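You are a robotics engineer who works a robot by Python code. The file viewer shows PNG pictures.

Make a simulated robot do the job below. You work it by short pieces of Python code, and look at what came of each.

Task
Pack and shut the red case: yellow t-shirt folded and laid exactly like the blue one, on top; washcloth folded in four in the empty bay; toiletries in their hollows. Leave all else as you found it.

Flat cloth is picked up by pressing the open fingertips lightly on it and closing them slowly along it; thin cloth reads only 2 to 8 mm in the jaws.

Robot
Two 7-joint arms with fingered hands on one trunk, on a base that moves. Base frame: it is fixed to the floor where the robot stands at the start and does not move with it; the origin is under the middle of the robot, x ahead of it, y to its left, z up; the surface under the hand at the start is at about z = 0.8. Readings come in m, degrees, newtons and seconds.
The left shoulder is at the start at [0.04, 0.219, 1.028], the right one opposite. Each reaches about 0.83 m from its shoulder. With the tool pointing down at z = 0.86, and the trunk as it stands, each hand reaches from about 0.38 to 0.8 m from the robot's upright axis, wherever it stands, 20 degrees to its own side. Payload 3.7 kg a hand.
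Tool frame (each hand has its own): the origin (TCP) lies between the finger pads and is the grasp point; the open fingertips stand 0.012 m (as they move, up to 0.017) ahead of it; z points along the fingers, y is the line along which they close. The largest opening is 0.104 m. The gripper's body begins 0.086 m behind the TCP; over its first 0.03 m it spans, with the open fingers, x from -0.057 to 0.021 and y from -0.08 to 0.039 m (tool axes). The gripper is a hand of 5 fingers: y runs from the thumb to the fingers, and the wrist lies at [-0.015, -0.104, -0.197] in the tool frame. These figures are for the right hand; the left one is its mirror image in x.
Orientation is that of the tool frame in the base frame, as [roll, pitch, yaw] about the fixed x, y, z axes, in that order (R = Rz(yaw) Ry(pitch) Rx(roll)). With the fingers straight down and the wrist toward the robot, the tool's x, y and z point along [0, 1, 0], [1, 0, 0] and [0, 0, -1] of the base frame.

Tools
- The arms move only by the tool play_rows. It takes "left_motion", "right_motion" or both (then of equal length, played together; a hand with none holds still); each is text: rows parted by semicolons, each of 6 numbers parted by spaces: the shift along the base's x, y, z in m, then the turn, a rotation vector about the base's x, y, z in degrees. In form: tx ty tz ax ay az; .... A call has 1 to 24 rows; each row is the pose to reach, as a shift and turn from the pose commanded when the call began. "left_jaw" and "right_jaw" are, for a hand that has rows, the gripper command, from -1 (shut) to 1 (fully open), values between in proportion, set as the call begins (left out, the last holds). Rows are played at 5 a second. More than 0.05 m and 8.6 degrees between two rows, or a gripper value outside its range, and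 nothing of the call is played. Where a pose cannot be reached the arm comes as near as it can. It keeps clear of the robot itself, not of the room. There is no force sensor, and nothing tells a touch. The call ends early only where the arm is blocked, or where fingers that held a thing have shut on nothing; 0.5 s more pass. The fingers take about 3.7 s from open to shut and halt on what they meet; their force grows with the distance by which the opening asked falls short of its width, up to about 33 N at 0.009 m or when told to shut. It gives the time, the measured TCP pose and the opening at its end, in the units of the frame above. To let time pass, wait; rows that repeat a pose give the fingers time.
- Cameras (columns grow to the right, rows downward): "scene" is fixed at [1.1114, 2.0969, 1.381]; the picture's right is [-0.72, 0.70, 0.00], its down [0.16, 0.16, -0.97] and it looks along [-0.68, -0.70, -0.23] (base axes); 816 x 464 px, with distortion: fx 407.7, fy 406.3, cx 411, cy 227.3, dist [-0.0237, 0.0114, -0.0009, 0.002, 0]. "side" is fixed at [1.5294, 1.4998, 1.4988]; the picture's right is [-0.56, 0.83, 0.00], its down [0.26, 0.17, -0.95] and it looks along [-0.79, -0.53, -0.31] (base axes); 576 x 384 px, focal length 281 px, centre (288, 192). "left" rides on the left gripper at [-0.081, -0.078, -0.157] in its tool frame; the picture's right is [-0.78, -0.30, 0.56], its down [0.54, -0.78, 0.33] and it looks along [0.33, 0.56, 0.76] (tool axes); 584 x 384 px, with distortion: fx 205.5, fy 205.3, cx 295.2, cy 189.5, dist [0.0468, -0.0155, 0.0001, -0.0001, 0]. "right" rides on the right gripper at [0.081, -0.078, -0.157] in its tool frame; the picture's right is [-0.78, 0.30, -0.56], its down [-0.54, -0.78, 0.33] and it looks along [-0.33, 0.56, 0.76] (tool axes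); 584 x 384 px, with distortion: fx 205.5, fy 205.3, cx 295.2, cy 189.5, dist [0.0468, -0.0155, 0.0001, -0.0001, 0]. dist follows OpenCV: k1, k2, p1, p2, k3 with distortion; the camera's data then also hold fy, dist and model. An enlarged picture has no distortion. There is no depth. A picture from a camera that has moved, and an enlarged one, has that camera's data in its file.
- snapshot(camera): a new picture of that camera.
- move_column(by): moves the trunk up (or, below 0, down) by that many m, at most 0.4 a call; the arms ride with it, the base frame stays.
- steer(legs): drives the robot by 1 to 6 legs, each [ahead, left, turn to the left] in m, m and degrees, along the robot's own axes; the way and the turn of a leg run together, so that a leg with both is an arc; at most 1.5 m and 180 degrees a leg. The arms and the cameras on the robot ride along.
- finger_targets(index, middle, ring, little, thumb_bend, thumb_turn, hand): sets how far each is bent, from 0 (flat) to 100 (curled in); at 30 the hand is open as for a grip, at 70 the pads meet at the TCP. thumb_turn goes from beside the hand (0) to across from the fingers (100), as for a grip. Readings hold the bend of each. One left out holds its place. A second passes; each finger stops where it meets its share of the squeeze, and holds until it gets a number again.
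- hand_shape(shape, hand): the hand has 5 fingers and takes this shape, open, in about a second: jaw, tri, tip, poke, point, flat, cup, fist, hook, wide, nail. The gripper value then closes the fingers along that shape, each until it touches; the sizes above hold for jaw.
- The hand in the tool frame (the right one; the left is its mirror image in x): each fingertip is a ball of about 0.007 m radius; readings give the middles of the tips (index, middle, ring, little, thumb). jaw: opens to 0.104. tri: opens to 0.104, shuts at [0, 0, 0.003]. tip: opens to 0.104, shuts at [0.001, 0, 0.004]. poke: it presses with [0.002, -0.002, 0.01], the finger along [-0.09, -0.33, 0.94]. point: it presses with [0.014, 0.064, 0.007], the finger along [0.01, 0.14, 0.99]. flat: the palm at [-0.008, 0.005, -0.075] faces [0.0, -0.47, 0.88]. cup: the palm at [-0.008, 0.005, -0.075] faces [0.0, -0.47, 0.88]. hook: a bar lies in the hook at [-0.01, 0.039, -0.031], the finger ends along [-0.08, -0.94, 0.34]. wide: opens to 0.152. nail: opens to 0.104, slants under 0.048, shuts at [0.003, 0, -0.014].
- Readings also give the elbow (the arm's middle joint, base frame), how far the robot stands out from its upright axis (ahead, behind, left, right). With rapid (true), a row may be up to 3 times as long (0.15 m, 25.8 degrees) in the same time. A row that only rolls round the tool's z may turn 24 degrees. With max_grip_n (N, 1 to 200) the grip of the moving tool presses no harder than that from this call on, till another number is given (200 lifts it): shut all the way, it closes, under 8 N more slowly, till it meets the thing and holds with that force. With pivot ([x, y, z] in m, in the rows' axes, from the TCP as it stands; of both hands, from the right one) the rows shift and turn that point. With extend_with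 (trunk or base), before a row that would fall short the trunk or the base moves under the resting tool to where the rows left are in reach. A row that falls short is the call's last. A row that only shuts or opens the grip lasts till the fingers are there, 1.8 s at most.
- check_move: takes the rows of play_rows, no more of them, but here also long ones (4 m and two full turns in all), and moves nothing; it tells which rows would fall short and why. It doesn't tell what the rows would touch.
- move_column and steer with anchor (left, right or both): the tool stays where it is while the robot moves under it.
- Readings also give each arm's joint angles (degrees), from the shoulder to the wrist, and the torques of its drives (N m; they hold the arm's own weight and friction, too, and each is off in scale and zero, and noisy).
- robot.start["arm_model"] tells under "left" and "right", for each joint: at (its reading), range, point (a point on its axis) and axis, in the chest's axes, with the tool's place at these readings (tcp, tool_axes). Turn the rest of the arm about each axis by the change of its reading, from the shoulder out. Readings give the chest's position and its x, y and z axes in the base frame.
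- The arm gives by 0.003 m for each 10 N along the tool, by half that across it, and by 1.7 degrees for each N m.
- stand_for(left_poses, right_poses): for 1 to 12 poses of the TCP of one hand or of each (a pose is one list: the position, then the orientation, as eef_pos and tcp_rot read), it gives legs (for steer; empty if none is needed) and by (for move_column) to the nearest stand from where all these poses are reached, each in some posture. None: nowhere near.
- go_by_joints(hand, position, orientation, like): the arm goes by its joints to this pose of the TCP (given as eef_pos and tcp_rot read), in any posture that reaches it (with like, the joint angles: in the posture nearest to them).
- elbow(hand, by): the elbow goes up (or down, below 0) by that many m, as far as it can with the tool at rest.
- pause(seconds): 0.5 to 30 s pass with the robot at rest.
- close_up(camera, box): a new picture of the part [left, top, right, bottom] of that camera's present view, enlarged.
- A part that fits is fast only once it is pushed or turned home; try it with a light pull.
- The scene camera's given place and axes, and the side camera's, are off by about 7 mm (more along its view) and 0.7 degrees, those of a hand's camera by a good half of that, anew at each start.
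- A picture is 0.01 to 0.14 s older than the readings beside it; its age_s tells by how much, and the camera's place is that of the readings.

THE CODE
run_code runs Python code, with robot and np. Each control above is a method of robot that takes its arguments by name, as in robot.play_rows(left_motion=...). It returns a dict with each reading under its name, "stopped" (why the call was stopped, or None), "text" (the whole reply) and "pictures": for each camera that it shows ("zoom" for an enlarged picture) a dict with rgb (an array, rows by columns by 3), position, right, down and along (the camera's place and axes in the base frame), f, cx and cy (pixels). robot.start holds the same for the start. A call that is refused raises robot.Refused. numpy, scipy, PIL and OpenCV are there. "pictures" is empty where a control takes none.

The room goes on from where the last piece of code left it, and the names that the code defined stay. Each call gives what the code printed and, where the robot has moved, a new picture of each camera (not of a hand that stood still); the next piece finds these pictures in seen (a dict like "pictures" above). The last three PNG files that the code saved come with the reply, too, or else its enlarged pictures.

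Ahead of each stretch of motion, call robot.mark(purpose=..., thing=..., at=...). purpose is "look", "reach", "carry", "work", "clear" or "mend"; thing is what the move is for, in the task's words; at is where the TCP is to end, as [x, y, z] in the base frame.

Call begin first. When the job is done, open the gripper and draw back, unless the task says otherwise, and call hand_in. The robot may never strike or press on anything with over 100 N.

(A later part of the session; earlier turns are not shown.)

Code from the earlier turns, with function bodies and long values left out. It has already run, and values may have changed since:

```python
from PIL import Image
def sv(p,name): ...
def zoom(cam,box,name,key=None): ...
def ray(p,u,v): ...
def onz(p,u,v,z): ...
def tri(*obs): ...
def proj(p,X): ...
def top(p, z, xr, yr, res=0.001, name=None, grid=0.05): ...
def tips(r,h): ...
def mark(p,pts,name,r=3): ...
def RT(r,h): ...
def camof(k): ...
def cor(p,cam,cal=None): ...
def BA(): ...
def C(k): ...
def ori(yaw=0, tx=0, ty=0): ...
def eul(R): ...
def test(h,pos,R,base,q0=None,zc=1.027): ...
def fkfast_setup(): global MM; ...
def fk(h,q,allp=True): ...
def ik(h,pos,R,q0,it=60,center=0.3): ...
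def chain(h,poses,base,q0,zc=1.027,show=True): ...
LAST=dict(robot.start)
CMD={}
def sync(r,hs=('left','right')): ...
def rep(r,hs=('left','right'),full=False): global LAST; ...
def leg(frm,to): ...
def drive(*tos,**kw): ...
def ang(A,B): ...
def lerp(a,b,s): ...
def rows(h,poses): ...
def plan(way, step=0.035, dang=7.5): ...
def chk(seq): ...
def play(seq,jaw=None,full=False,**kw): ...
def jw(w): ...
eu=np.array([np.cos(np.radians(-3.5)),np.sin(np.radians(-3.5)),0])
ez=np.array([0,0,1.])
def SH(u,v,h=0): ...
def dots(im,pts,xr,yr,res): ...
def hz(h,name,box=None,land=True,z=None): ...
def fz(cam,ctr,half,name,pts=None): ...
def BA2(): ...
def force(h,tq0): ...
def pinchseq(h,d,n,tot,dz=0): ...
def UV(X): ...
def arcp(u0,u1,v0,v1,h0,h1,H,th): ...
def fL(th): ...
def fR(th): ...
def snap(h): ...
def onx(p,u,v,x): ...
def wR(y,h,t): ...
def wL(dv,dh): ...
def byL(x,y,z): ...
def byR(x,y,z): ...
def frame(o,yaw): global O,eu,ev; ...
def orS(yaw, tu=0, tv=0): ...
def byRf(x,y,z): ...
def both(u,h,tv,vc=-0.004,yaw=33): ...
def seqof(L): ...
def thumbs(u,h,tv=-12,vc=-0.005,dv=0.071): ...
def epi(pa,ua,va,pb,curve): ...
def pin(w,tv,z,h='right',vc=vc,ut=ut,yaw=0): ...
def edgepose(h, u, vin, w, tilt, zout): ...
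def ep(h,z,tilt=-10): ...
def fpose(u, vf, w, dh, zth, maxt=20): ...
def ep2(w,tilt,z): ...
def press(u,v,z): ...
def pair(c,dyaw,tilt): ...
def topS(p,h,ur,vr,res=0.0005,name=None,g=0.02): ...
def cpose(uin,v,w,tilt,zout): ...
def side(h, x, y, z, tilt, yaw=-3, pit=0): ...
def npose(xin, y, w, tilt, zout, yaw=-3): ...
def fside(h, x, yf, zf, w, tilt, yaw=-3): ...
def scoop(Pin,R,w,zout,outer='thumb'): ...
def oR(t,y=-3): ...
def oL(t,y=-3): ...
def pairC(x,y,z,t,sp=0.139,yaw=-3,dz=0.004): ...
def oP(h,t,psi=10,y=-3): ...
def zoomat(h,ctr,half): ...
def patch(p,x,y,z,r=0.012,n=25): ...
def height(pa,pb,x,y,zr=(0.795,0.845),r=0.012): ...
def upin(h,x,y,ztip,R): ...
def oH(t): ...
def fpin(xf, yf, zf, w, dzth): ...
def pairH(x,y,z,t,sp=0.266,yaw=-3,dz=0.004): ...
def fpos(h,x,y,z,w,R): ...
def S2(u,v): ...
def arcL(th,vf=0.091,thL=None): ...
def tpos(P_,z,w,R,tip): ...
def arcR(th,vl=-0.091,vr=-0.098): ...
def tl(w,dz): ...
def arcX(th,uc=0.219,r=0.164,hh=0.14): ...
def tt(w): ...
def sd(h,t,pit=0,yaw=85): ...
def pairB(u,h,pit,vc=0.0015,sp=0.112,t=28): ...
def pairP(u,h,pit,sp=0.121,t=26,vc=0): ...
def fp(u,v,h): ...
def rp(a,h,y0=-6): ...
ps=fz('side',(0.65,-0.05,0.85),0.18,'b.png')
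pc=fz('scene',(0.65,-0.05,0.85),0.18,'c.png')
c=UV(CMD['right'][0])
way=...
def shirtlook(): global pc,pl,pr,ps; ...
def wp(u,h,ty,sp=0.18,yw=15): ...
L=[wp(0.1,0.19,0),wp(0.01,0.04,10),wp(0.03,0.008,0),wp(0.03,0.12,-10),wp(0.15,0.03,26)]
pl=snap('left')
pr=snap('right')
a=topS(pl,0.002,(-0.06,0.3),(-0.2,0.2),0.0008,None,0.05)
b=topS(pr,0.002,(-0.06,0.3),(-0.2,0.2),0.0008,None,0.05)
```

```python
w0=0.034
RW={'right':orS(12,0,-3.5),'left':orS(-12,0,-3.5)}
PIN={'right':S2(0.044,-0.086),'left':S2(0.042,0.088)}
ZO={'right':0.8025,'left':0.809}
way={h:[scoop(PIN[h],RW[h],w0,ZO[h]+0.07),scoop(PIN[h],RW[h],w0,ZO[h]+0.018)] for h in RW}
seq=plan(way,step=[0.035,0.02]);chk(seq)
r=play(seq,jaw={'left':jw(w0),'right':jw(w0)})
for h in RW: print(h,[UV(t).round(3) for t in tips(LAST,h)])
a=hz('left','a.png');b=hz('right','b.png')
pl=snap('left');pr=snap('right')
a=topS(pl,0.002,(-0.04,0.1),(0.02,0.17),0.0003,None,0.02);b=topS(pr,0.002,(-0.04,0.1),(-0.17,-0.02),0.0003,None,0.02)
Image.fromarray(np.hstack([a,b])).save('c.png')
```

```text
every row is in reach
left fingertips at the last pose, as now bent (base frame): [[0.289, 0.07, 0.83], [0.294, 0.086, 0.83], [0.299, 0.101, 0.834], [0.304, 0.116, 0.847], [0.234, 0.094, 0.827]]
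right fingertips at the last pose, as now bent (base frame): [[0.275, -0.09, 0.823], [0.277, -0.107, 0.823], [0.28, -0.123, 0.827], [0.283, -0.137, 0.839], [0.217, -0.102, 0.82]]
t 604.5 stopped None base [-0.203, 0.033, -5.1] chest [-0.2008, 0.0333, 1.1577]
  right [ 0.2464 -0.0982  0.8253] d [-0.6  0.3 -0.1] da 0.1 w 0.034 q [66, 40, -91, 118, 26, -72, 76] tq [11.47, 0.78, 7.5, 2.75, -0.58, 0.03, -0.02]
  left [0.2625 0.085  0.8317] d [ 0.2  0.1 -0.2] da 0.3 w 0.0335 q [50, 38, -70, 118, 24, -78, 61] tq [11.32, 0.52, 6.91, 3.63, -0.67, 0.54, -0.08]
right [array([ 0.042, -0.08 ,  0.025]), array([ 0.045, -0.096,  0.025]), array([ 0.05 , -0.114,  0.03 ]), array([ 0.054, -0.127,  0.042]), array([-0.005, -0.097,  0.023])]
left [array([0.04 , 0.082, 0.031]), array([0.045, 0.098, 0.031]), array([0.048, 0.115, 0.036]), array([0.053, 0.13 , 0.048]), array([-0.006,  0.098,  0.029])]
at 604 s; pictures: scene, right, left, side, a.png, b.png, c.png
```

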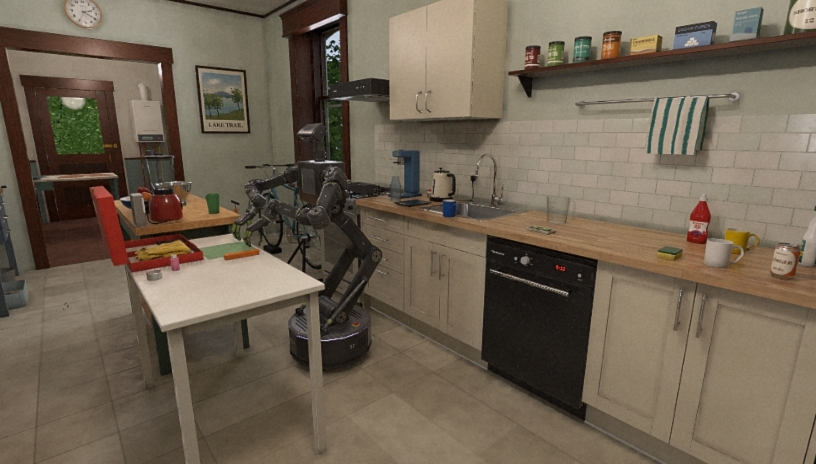

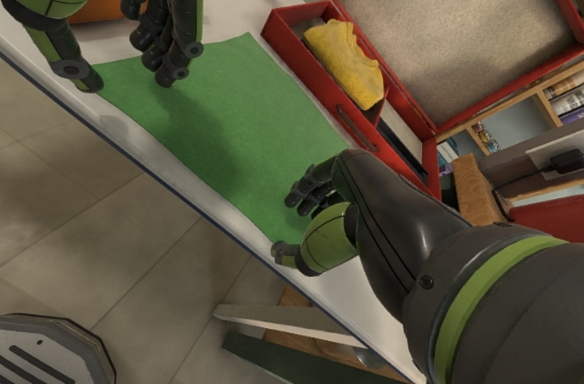

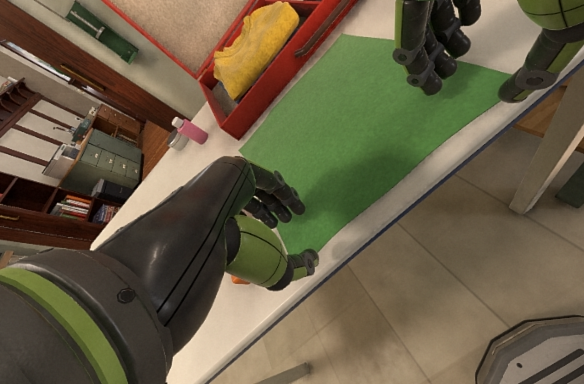

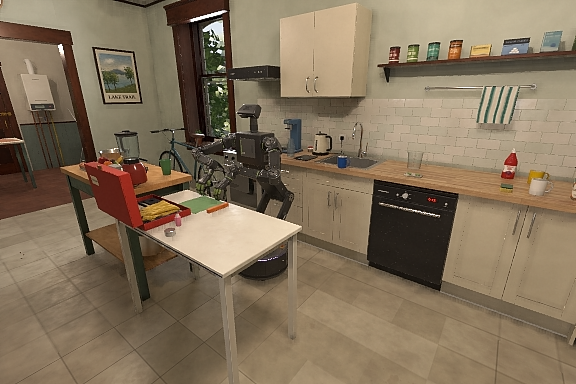

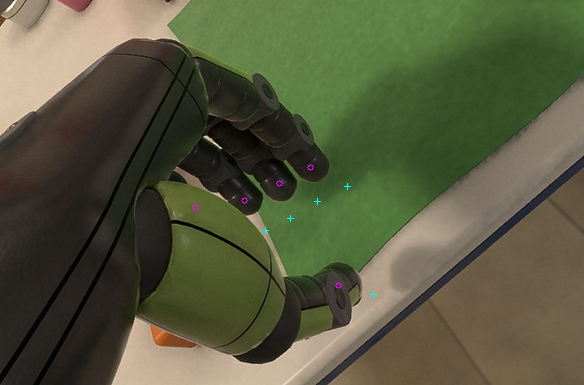

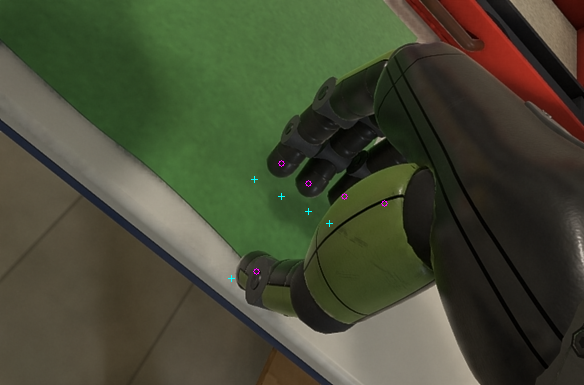

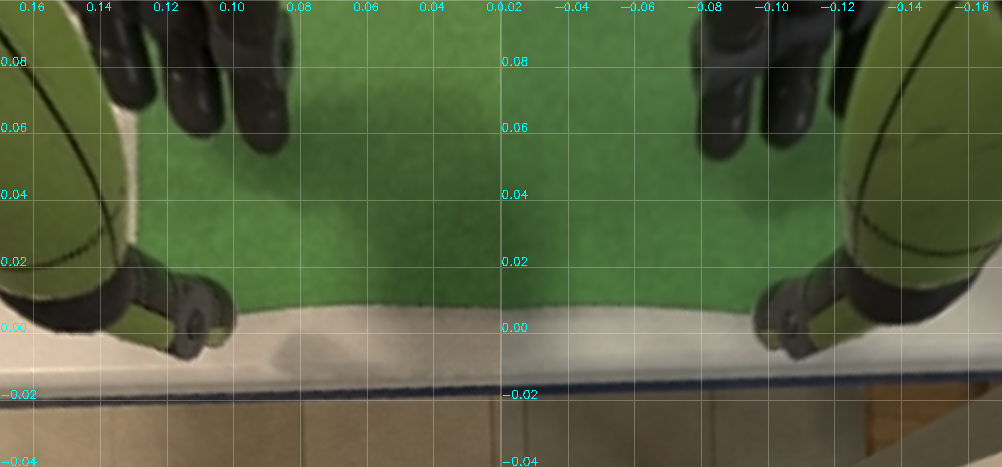

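```python
way={h:[scoop(PIN[h],RW[h],w0,ZO[h]+0.004),scoop(PIN[h],RW[h],w0,ZO[h])] for h in RW}
r=play(plan(way,step=[0.008,0.002]),full=True)
for h in RW: print(h,[UV(t).round(4) for t in tips(LAST,h)])
ps=fz('side',SH(0.02,0,0.01),0.13,'b.png');pc=fz('scene',SH(0.02,0,0.01),0.13,'c.png')
```

```text
t 605.7 stopped None base [-0.203, 0.033, -5.1] chest [-0.2014, 0.0335, 1.1574]
  right [ 0.2465 -0.0983  0.8097] d [-0.5  0.2  2.3] da 0.1 w 0.034 q [66, 40, -93, 116, 25, -70, 77] tq [10.17, 0.24, 5.87, 1.75, -0.01, -0.11, -0.14]
    bend [57.0, 57.0, 57.0, 57.0, 57.0, 100.0] tips [[0.0061, 0.0237, 0.0034], [-0.011, 0.0239, 0.0044], [-0.0288, 0.0255, -0.0007], [-0.0433, 0.0269, -0.0127], [0.0002, -0.0236, 0.0028]] elbow [0.033, -0.3961, 1.0509]
  left [0.2624 0.0847 0.8146] d [ 0.1 -0.2  0.7] da 0.3 w 0.0338 q [48, 38, -71, 117, 22, -76, 61] tq [11.47, -0.26, 6.37, 3.31, -0.49, 0.34, -0.07]
    bend [57.0, 57.0, 57.0, 57.0, 57.0, 100.0] tips [[-0.0062, 0.0236, 0.0041], [0.0106, 0.0252, 0.0044], [0.0271, 0.025, -0.0001], [0.0432, 0.0274, -0.0126], [-0.0006, -0.025, 0.0038]] elbow [0.0689, 0.411, 0.988]
right [array([ 0.0417, -0.0799,  0.0097]), array([ 0.0455, -0.0966,  0.0089]), array([ 0.0505, -0.1137,  0.0143]), array([ 0.0542, -0.1276,  0.0265]), array([-0.0033, -0.0956,  0.0075])]
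left [array([0.0402, 0.0819, 0.0137]), array([0.0453, 0.098 , 0.0137]), array([0.0483, 0.1142, 0.0184]), array([0.0532, 0.1294, 0.0312]), array([-0.0061,  0.0974,  0.0114])]
at 606 s; pictures: scene, right, left, side, b.png, c.png
```

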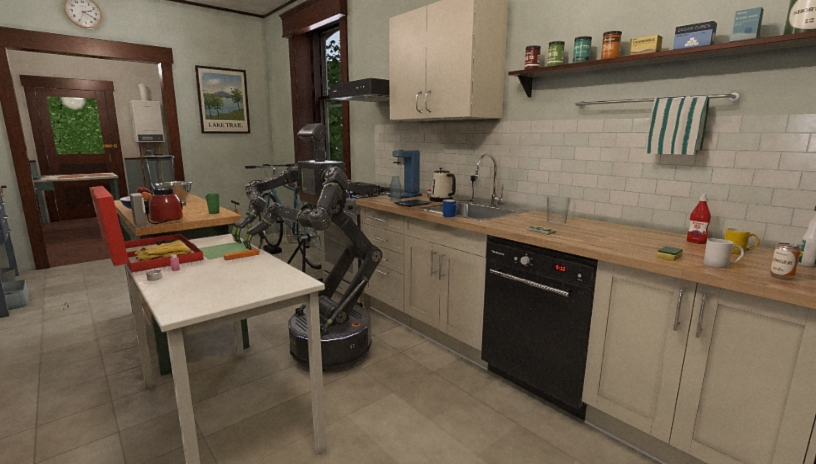

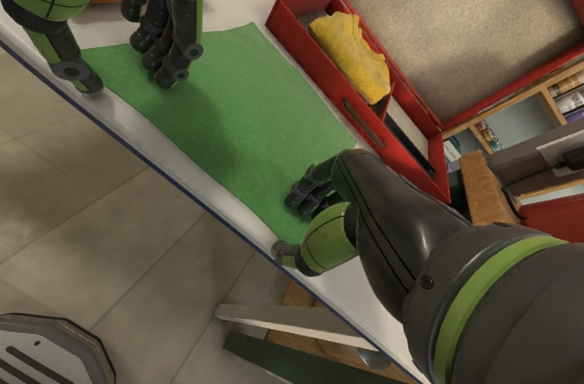

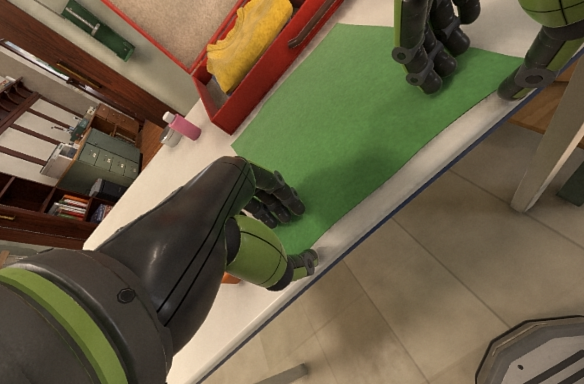

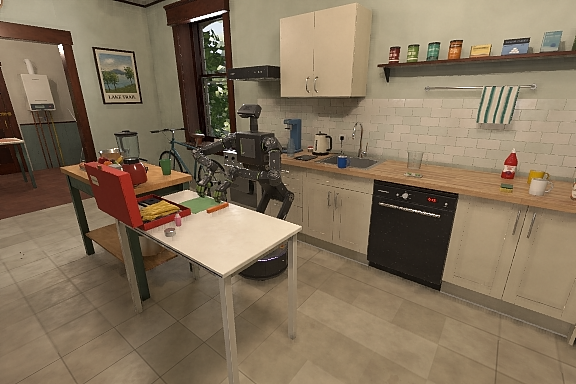

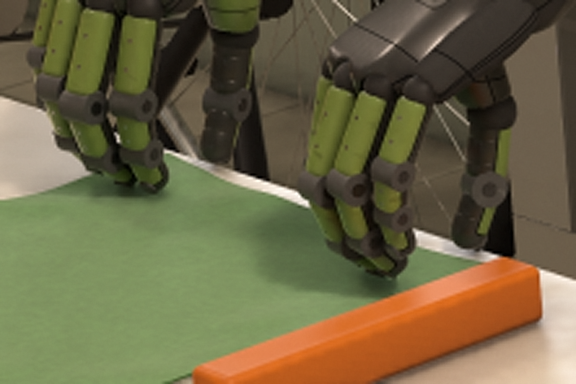

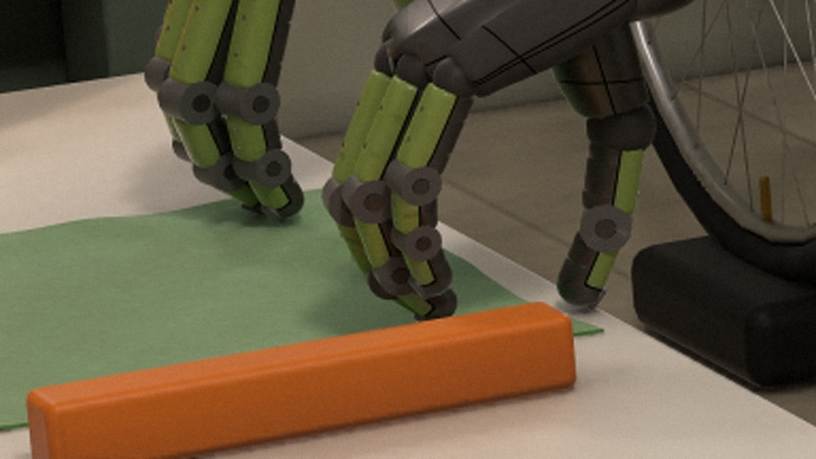

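```python
ZO['left']=0.8075
robot.mark(purpose='work',thing='washcloth',at=SH(0.04,-0.086,0.12).tolist())
seq={h:[scoop(PIN[h],RW[h],max(0,w0-0.0056*(k+0.3)),ZO[h]) for k in range(9)] for h in RW}
r=play(seq,jaw={'left':-1,'right':-1},full=True)
a=hz('left','a.png',land=False);b=hz('right','b.png',land=False)
pc=fz('scene',SH(0.04,0,0.01),0.13,'c.png')
```

```text
t 607.9 stopped None base [-0.2029, 0.033, -5.1] chest [-0.2011, 0.0335, 1.1573]
  right [ 0.2642 -0.096   0.8083] d [0.4 0.6 1.9] da 0.2 w 0.0 q [66, 38, -92, 113, 26, -68, 76] tq [10.25, 1.28, 6.18, 2.26, -0.18, -0.05, -0.03]
    bend [69.0, 72.0, 72.0, 72.0, 70.0, 100.0] tips [[0.0049, 0.0039, 0.004], [-0.0094, -0.0014, 0.0043], [-0.0274, -0.0013, 0.0007], [-0.0424, 0.0024, -0.0127], [-0.0006, -0.002, 0.0018]] elbow [0.0391, -0.3901, 1.051]
  left [0.2795 0.0803 0.8131] d [1.  0.5 1.7] da 0.2 w 0.0 q [49, 36, -70, 113, 23, -74, 60] tq [10.17, 0.38, 5.53, 3.62, -0.37, 0.32, 0.03]
    bend [70.0, 72.0, 72.0, 72.0, 70.0, 100.0] tips [[-0.0072, 0.0022, 0.0038], [0.0112, 0.0001, 0.0041], [0.0264, -0.0006, -0.0001], [0.0431, 0.0028, -0.0119], [0.001, 0.0017, 0.0012]] elbow [0.0749, 0.4029, 0.9881]
at 609 s; pictures: scene, right, left, side, a.png, b.png, c.png
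```

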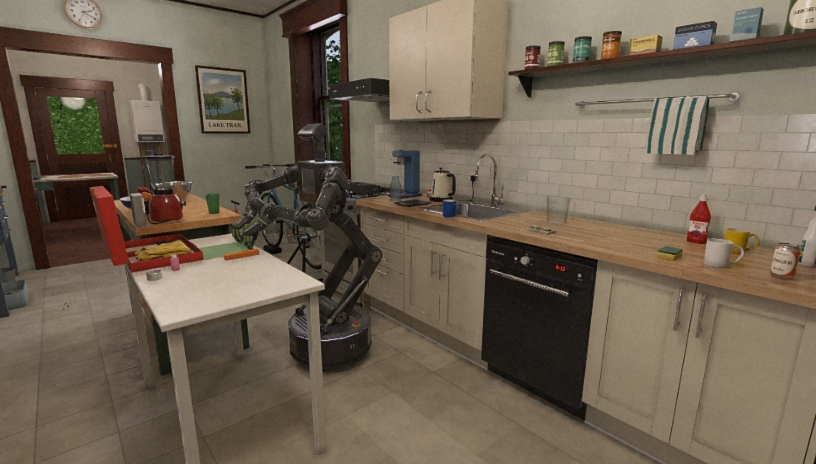

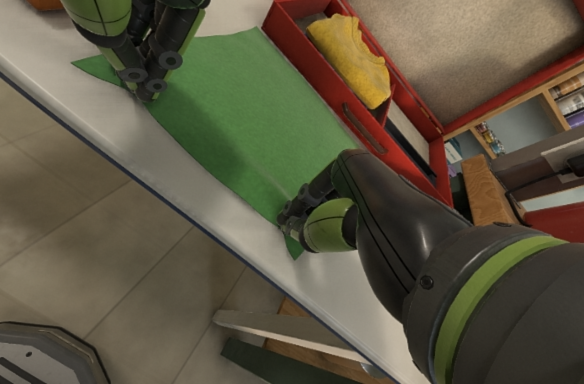

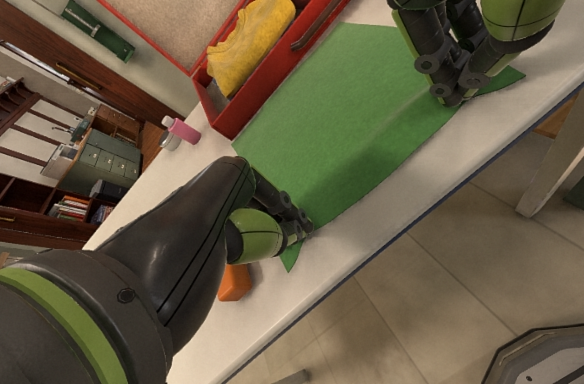

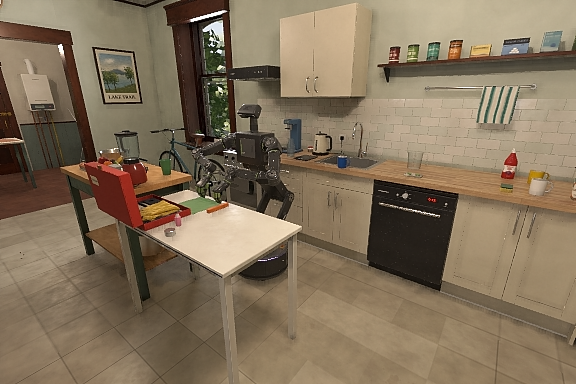

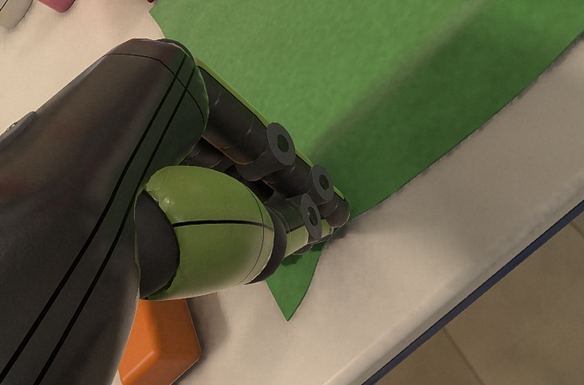

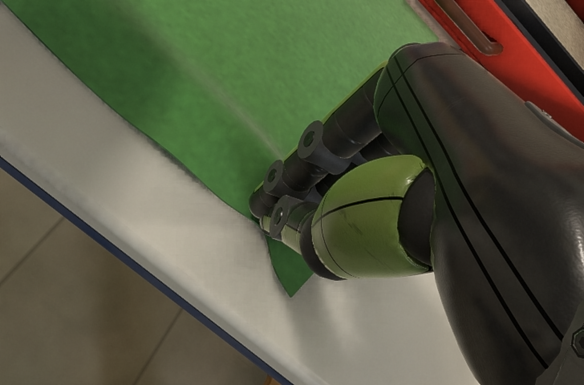

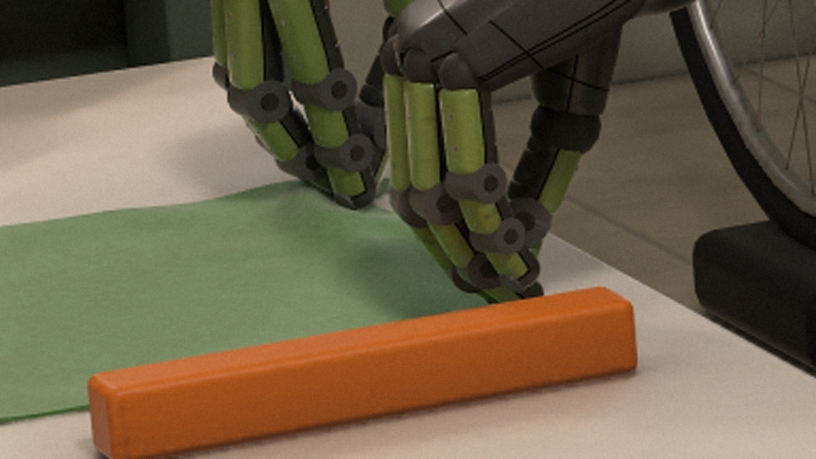

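```python
P0={h:CMD[h] for h in RW}
way={h:[(P0[h][0]+ez*0.012-eu*0.002,RW[h]),(P0[h][0]+ez*0.035-eu*0.006,RW[h])] for h in RW}
r=play(plan(way,step=[0.005,0.01]),full=True)
a=hz('left','a.png',land=False);b=hz('right','b.png',land=False)
pc=fz('scene',SH(0.08,0,0.02),0.16,'c.png')
```

```text
t 612.8 stopped None base [-0.203, 0.033, -5.1] chest [-0.2006, 0.0332, 1.1575]
  right [ 0.2573 -0.096   0.8415] d [-0.5  0.   0.1] da 0.1 w 0.0 q [69, 40, -90, 117, 30, -72, 75] tq [12.63, 0.27, 7.5, 1.98, -0.4, 0.02, -0.1]
    bend [68.0, 71.0, 71.0, 71.0, 70.0, 100.0] tips [[0.0074, 0.0045, 0.0044], [-0.011, 0.0031, 0.0033], [-0.0274, 0.003, 0.0004], [-0.0424, 0.0061, -0.0119], [-0.0012, -0.0038, 0.0029]] elbow [0.04, -0.3951, 1.0639]
  left [0.2722 0.0807 0.8465] d [-0.3  0.3  0.1] da 0.2 w 0.0 q [51, 37, -68, 117, 26, -80, 60] tq [12.2, 0.22, 6.93, 3.58, -0.62, 0.48, -0.03]
    bend [68.0, 71.0, 71.0, 71.0, 72.0, 100.0] tips [[-0.0085, 0.0039, 0.0053], [0.0124, 0.0038, 0.0037], [0.027, 0.0039, -0.0006], [0.0434, 0.0063, -0.0117], [0.0016, -0.0028, 0.0013]] elbow [0.0812, 0.4051, 0.9981]
at 614 s; pictures: scene, right, left, side, a.png, b.png, c.png
```

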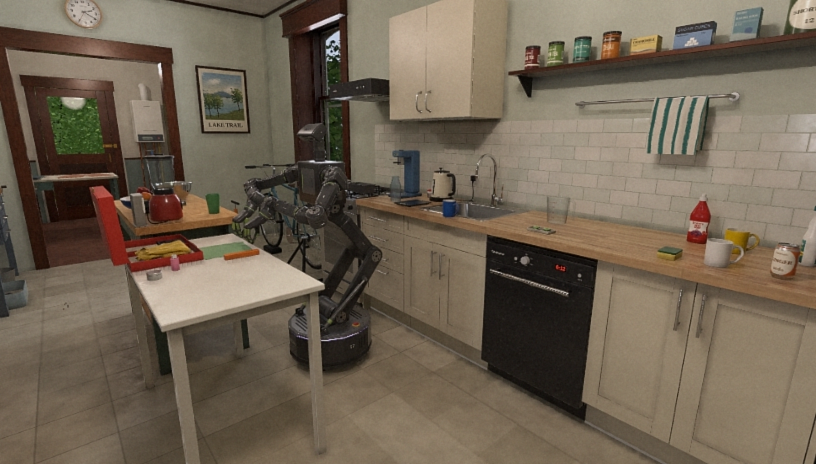

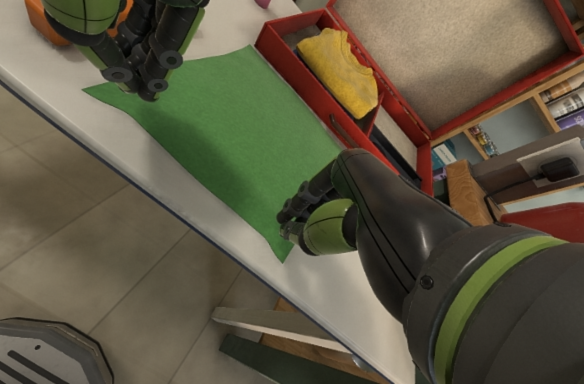

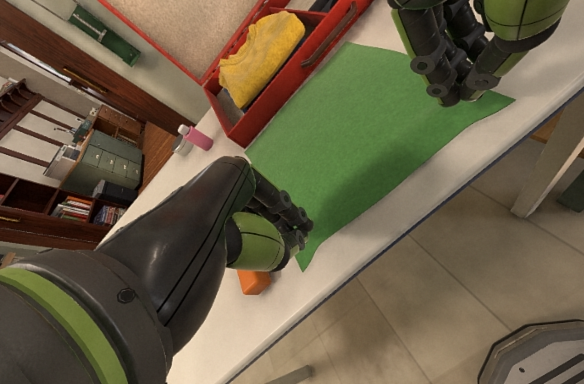

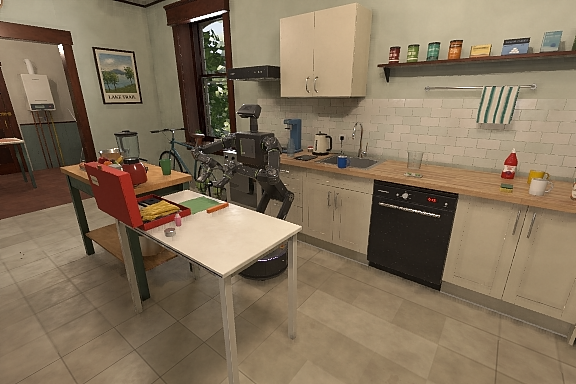

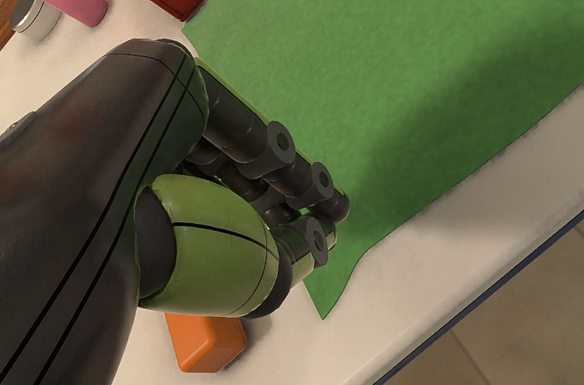

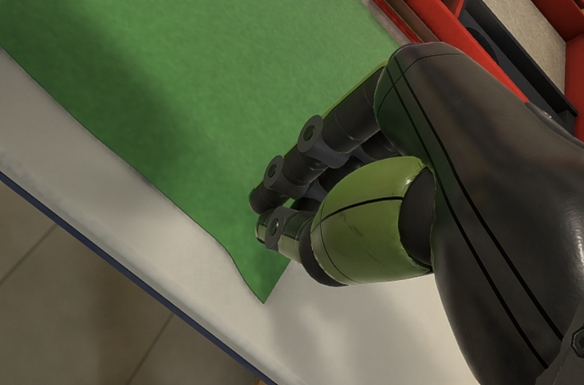

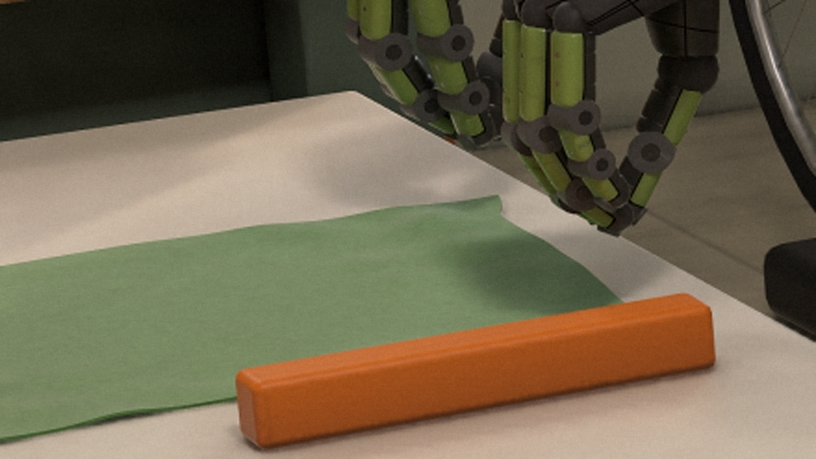

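```python
pl=snap('left');pr=snap('right')
a=topS(pl,0.002,(-0.04,0.3),(-0.17,0.17),0.0007,None,0.02);b=topS(pr,0.002,(-0.04,0.3),(-0.17,0.17),0.0007,None,0.02)
Image.fromarray(np.hstack([a,b])).save('c.png')
```

```text
at 616 s; pictures: c.png
```

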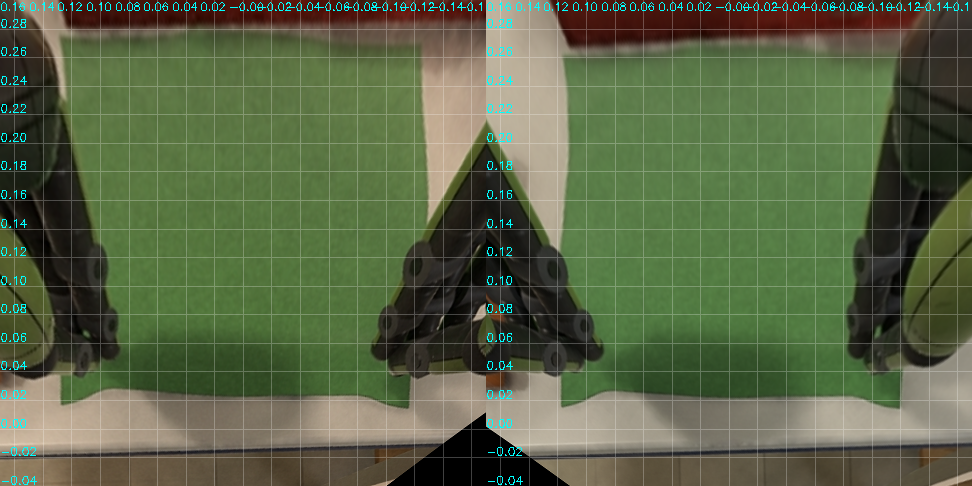

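```python
robot.mark(purpose='mend',thing='washcloth',at=SH(0.045,-0.086,0.01).tolist())
w0=0.046
RW={'right':orS(10,0,-1.2),'left':orS(-10,0,-1.2)}
PIN={'right':S2(0.071,-0.083),'left':S2(0.074,0.085)}
ZO={'right':0.8022,'left':0.8068}
way={h:[scoop(PIN[h],RW[h],w0,ZO[h]+0.018)] for h in RW}
seq=plan(way,step=0.0025);print(len(seq['left']))
r=play(seq,jaw={'left':jw(w0),'right':jw(w0)})
if r['stopped']: print('stopped')
for h in RW: print(h,[UV(t).round(3) for t in tips(LAST,h)])
```

```text
10
t 618.8 stopped None base [-0.203, 0.033, -5.1] chest [-0.2003, 0.0333, 1.157]
  right [ 0.2679 -0.0981  0.8248] d [-0.3 -0.4  0.5] da 0.2 w 0.0446 q [68, 38, -90, 112, 32, -71, 74] tq [12.02, 0.67, 7.47, 2.05, -0.36, 0.21, -0.1]
  left [0.2882 0.08   0.8289] d [ 0.3  0.3 -0. ] da 0.3 w 0.0459 q [52, 36, -69, 112, 27, -77, 60] tq [12.18, -0.34, 7.06, 4.07, -0.68, 0.43, 0.0]
right [array([ 0.069, -0.077,  0.023]), array([ 0.072, -0.095,  0.024]), array([ 0.075, -0.111,  0.027]), array([ 0.079, -0.125,  0.039]), array([ 0.01 , -0.093,  0.024])]
left [array([0.073, 0.079, 0.028]), array([0.077, 0.098, 0.028]), array([0.079, 0.112, 0.032]), array([0.082, 0.127, 0.044]), array([0.014, 0.095, 0.027])]
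at 619 s; pictures: scene, right, left, side
```

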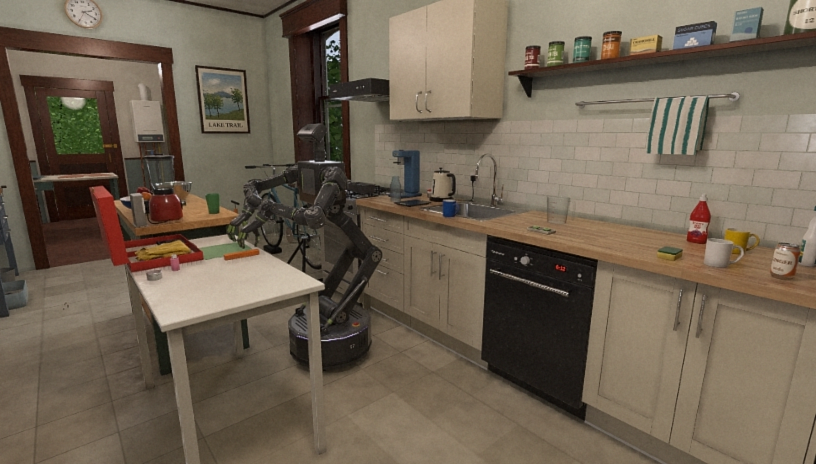

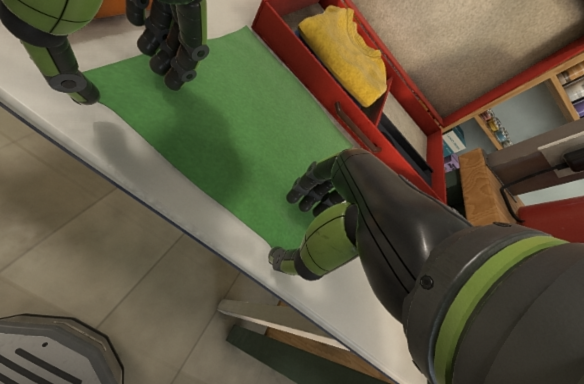

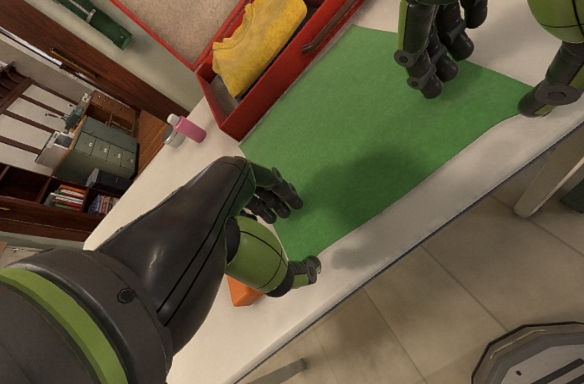

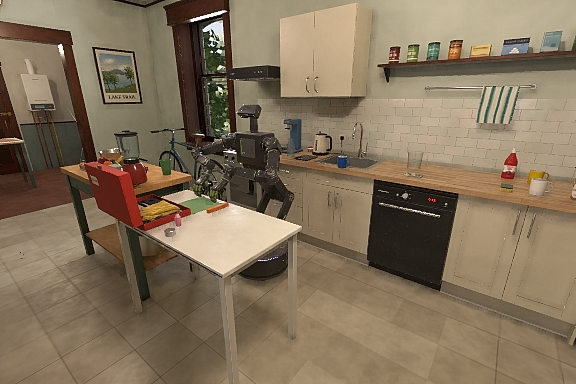

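```python
way={h:[scoop(PIN[h],RW[h],w0,ZO[h]+0.005),scoop(PIN[h],RW[h],w0,ZO[h])] for h in RW}
r=play(plan(way,step=[0.008,0.0025]))
seq={h:[scoop(PIN[h],RW[h],max(0,w0-0.0056*(k+0.3)),ZO[h]) for k in range(11)] for h in RW}
r=play(seq,jaw={'left':-1,'right':-1},full=True)
a=hz('left','a.png',land=False);b=hz('right','b.png',land=False)
pc=fz('scene',SH(0.06,0,0.01),0.13,'c.png')
```

```text
t 620.1 stopped None base [-0.203, 0.033, -5.1] chest [-0.2014, 0.0333, 1.1567]
  right [ 0.2679 -0.0974  0.8087] d [-0.3  0.3  2.4] da 0.2 w 0.0451 q [67, 37, -92, 110, 30, -69, 75] tq [10.27, -0.27, 5.61, 1.67, -0.05, 0.14, -0.14]
  left [0.2883 0.0794 0.8133] d [ 0.4 -0.3  2.4] da 0.2 w 0.0464 q [50, 35, -70, 110, 26, -75, 60] tq [11.14, -0.38, 5.63, 2.61, -0.33, 0.31, -0.13]
t 624.7 stopped None base [-0.203, 0.033, -5.1] chest [-0.2017, 0.0333, 1.1566]
  right [ 0.2907 -0.0952  0.809 ] d [-0.4  0.7  3.2] da 0.3 w 0.0 q [68, 35, -91, 106, 32, -66, 72] tq [11.28, 0.58, 5.84, 0.84, 0.02, -0.11, -0.2]
    bend [70.0, 71.0, 72.0, 72.0, 72.0, 100.0] tips [[0.0068, 0.0014, 0.0044], [-0.0115, 0.001, 0.0053], [-0.0283, 0.0003, 0.0015], [-0.0431, 0.0016, -0.0124], [0.0, -0.0078, 0.0026]] elbow [0.0519, -0.3773, 1.0539]
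  left [0.3107 0.0729 0.8132] d [ 0.6 -0.7  2.8] da 0.4 w 0.0 q [52, 33, -69, 105, 27, -73, 57] tq [11.19, -0.34, 5.28, 2.27, -0.32, 0.17, -0.08]
    bend [70.0, 72.0, 72.0, 71.0, 75.0, 100.0] tips [[-0.0075, 0.002, 0.0033], [0.0115, -0.0015, 0.0035], [0.0264, -0.0004, 0.0017], [0.0429, 0.0023, -0.0114], [0.0012, 0.0003, 0.0001]] elbow [0.0901, 0.3853, 0.991]
at 625 s; pictures: scene, right, left, side, a.png, b.png, c.png
```

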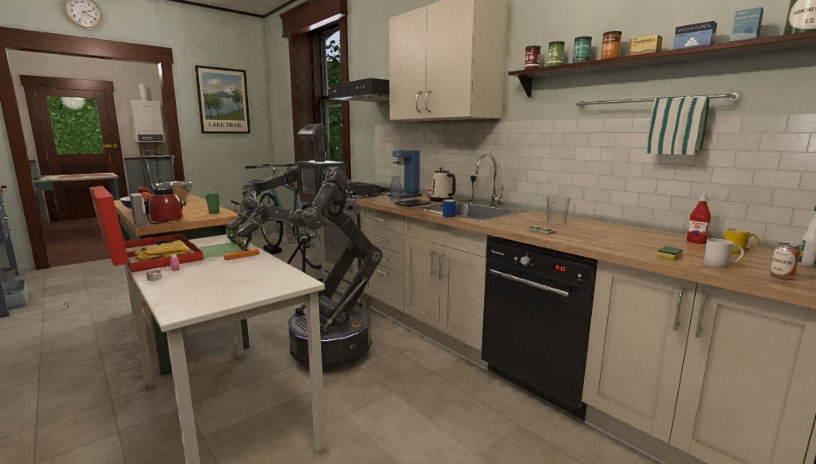

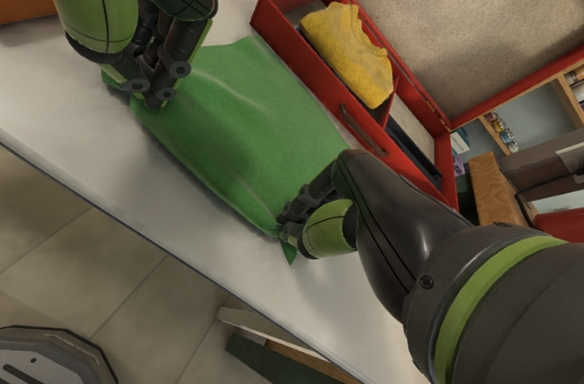

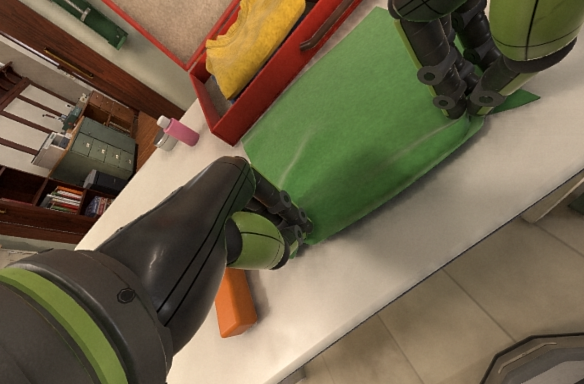

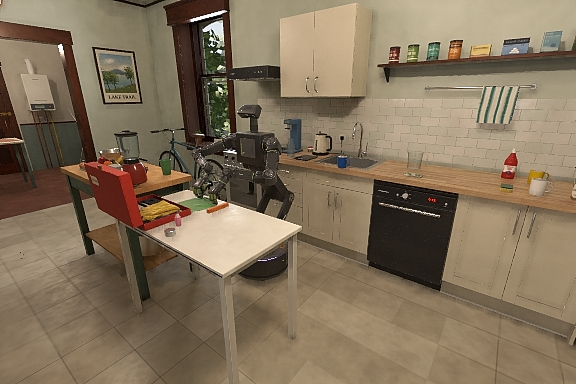

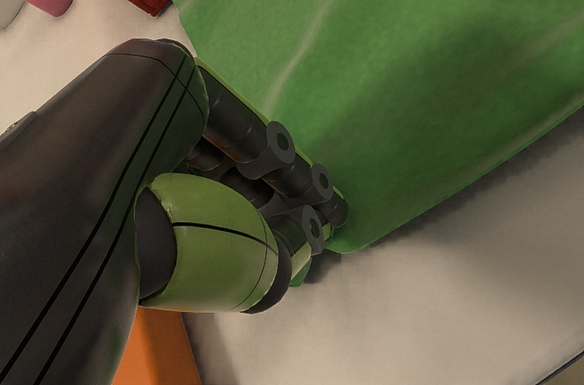

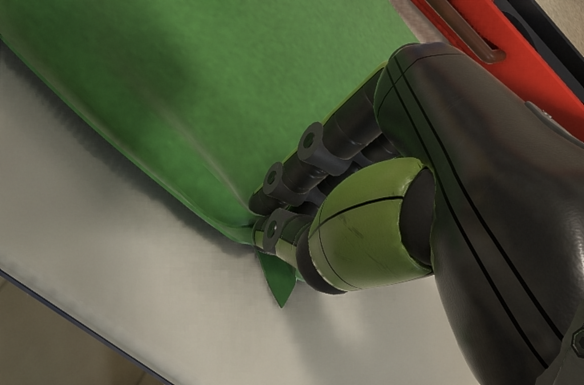

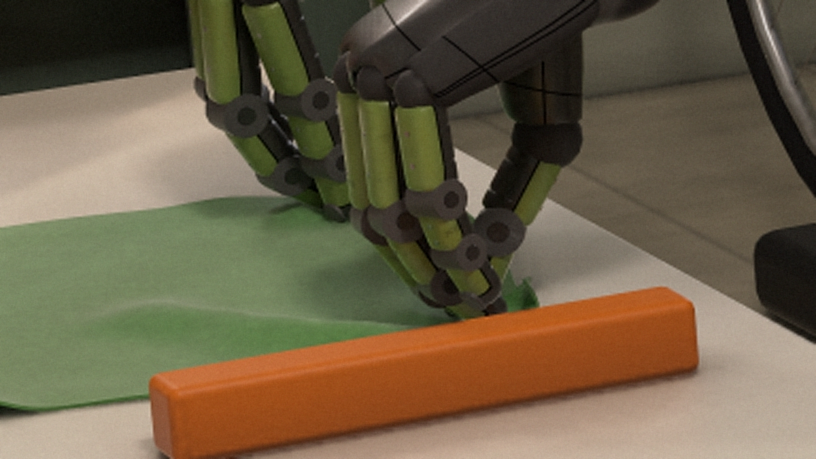

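```python
robot.mark(purpose='work',thing='washcloth',at=SH(0.05,-0.086,0.10).tolist())
P0={h:CMD[h] for h in RW}
way={h:[(P0[h][0]+ez*0.012-eu*0.002,RW[h]),(P0[h][0]+ez*0.045-eu*0.012,RW[h])] for h in RW}
r=play(plan(way,step=[0.005,0.01]),full=True)
a=hz('left','a.png',land=False,box=[230,110,450,300]);b=hz('right','b.png',land=False,box=[140,110,360,300])
pc=fz('scene',SH(0.1,0,0.02),0.18,'c.png')
```

```text
t 626.6 stopped None base [-0.203, 0.033, -5.1] chest [-0.2004, 0.0332, 1.1574]
  right [ 0.2789 -0.0947  0.8506] d [-0.2  0.1 -0.2] da 0.1 w 0.0 q [72, 37, -89, 112, 36, -72, 73] tq [12.99, 0.59, 7.81, 1.93, -0.3, 0.01, -0.18]
    bend [70.0, 71.0, 72.0, 72.0, 72.0, 100.0] tips [[0.0068, 0.0014, 0.0044], [-0.0115, 0.001, 0.0053], [-0.0283, 0.0003, 0.0015], [-0.0431, 0.0016, -0.0124], [0.0, -0.0078, 0.0026]] elbow [0.0528, -0.385, 1.075]
  left [0.2982 0.0754 0.8552] d [ 0.   0.7 -0.2] da 0.2 w 0.0 q [55, 34, -68, 111, 31, -80, 58] tq [13.46, -0.38, 7.4, 3.53, -0.52, 0.4, -0.09]
    bend [70.0, 72.0, 72.0, 71.0, 75.0, 100.0] tips [[-0.0075, 0.002, 0.0033], [0.0107, -0.0011, 0.0046], [0.0264, -0.0004, 0.0017], [0.0429, 0.0023, -0.0114], [0.0012, 0.0003, 0.0001]] elbow [0.097, 0.392, 1.0079]
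at 627 s; pictures: scene, right, left, side, a.png, b.png, c.png
```

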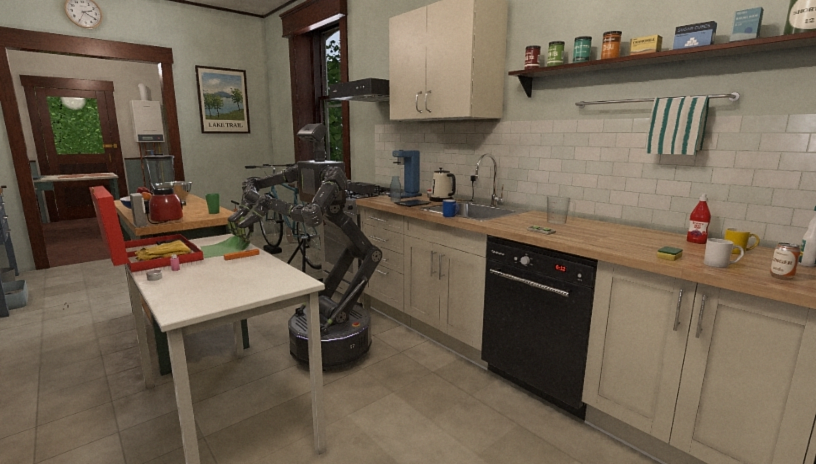

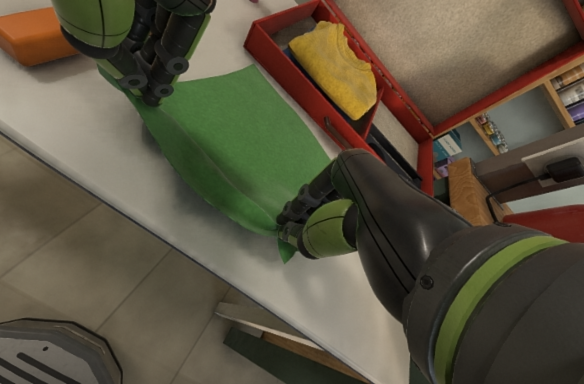

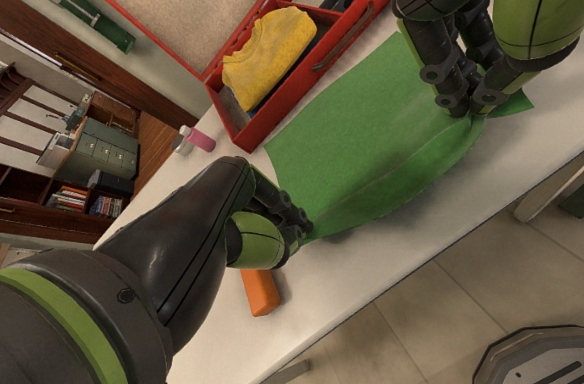

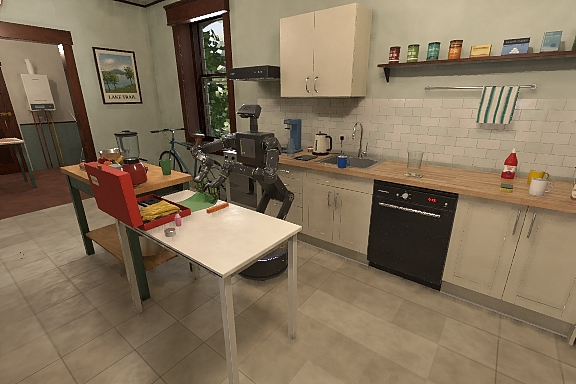

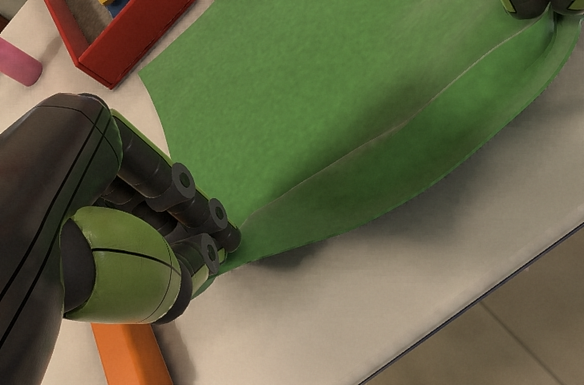

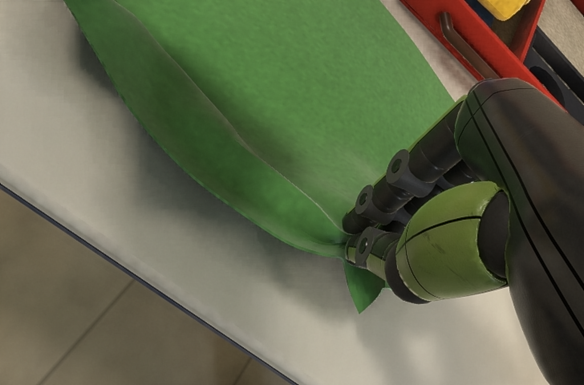

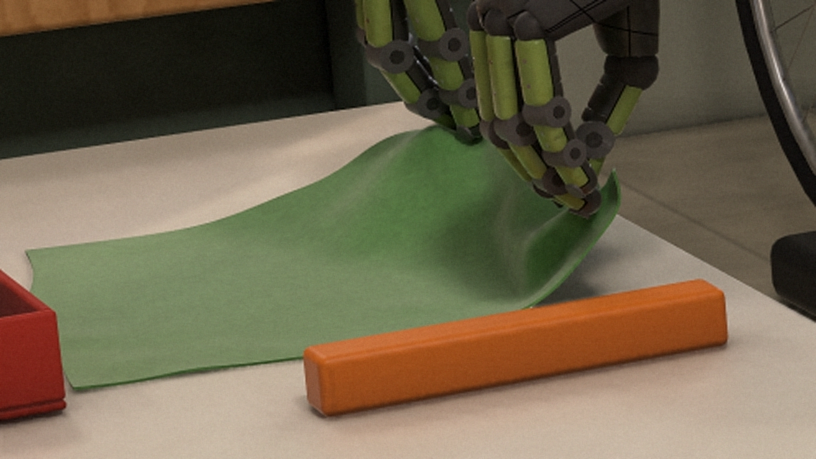

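```python
for h in RW: print(UV(CMD[h][0]))
VR,VL=UV(CMD['right'][0])[1],UV(CMD['left'][0])[1]
def wf(u,h,ty,dv=0,du=0): return {'right':(SH(u-du,VR-dv,h),orS(10,0,ty)),'left':(SH(u+0.003+du,VL+dv,h+0.0045),orS(-10,0,ty))}
L=[wf(0.050,0.07,2),wf(0.058,0.085,6),wf(0.085,0.088,13,0.001),wf(0.115,0.075,20,0.002),wf(0.135,0.055,26,0.002)]
seq=plan(seqof(L),step=0.012,dang=4);chk(seq)
r=play(seq)
pl=snap('left');pr=snap('right')
a=topS(pl,0.002,(-0.04,0.3),(-0.17,0.17),0.0007,None,0.02);b=topS(pr,0.002,(-0.04,0.3),(-0.17,0.17),0.0007,None,0.02)
Image.fromarray(np.hstack([a,b])).save('a.png')
ps=fz('side',SH(0.13,0,0.02),0.16,'b.png');pc=fz('scene',SH(0.13,0,0.02),0.16,'c.png')
```

```text
[ 0.0518 -0.0843  0.0528]
[0.0548 0.0863 0.0574]
every row is in reach
left fingertips at the last pose, as now bent (base frame): [[0.38, 0.062, 0.854], [0.382, 0.08, 0.854], [0.388, 0.095, 0.855], [0.399, 0.109, 0.864], [0.382, 0.07, 0.858]]
right fingertips at the last pose, as now bent (base frame): [[0.361, -0.098, 0.849], [0.361, -0.115, 0.847], [0.363, -0.133, 0.849], [0.371, -0.148, 0.859], [0.353, -0.105, 0.853]]
t 629.7 stopped None base [-0.203, 0.033, -5.1] chest [-0.1987, 0.0331, 1.1574]
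  left [0.3812 0.0683 0.8572] d [ 0.  -0.6 -0.3] da 0.4 w 0.0 q [68, 15, -62, 61, 59, -85, 30] tq [17.63, -1.41, 6.0, 3.24, -0.11, 0.42, -0.09]
  right [ 0.362  -0.1047  0.853 ] d [ 0.2 -0.1 -0. ] da 0.2 w 0.0 q [78, 19, -83, 63, 75, -75, 35] tq [16.48, -0.29, 6.59, 1.96, 0.17, 0.15, -0.02]
at 630 s; pictures: scene, right, left, side, a.png, b.png, c.png
```

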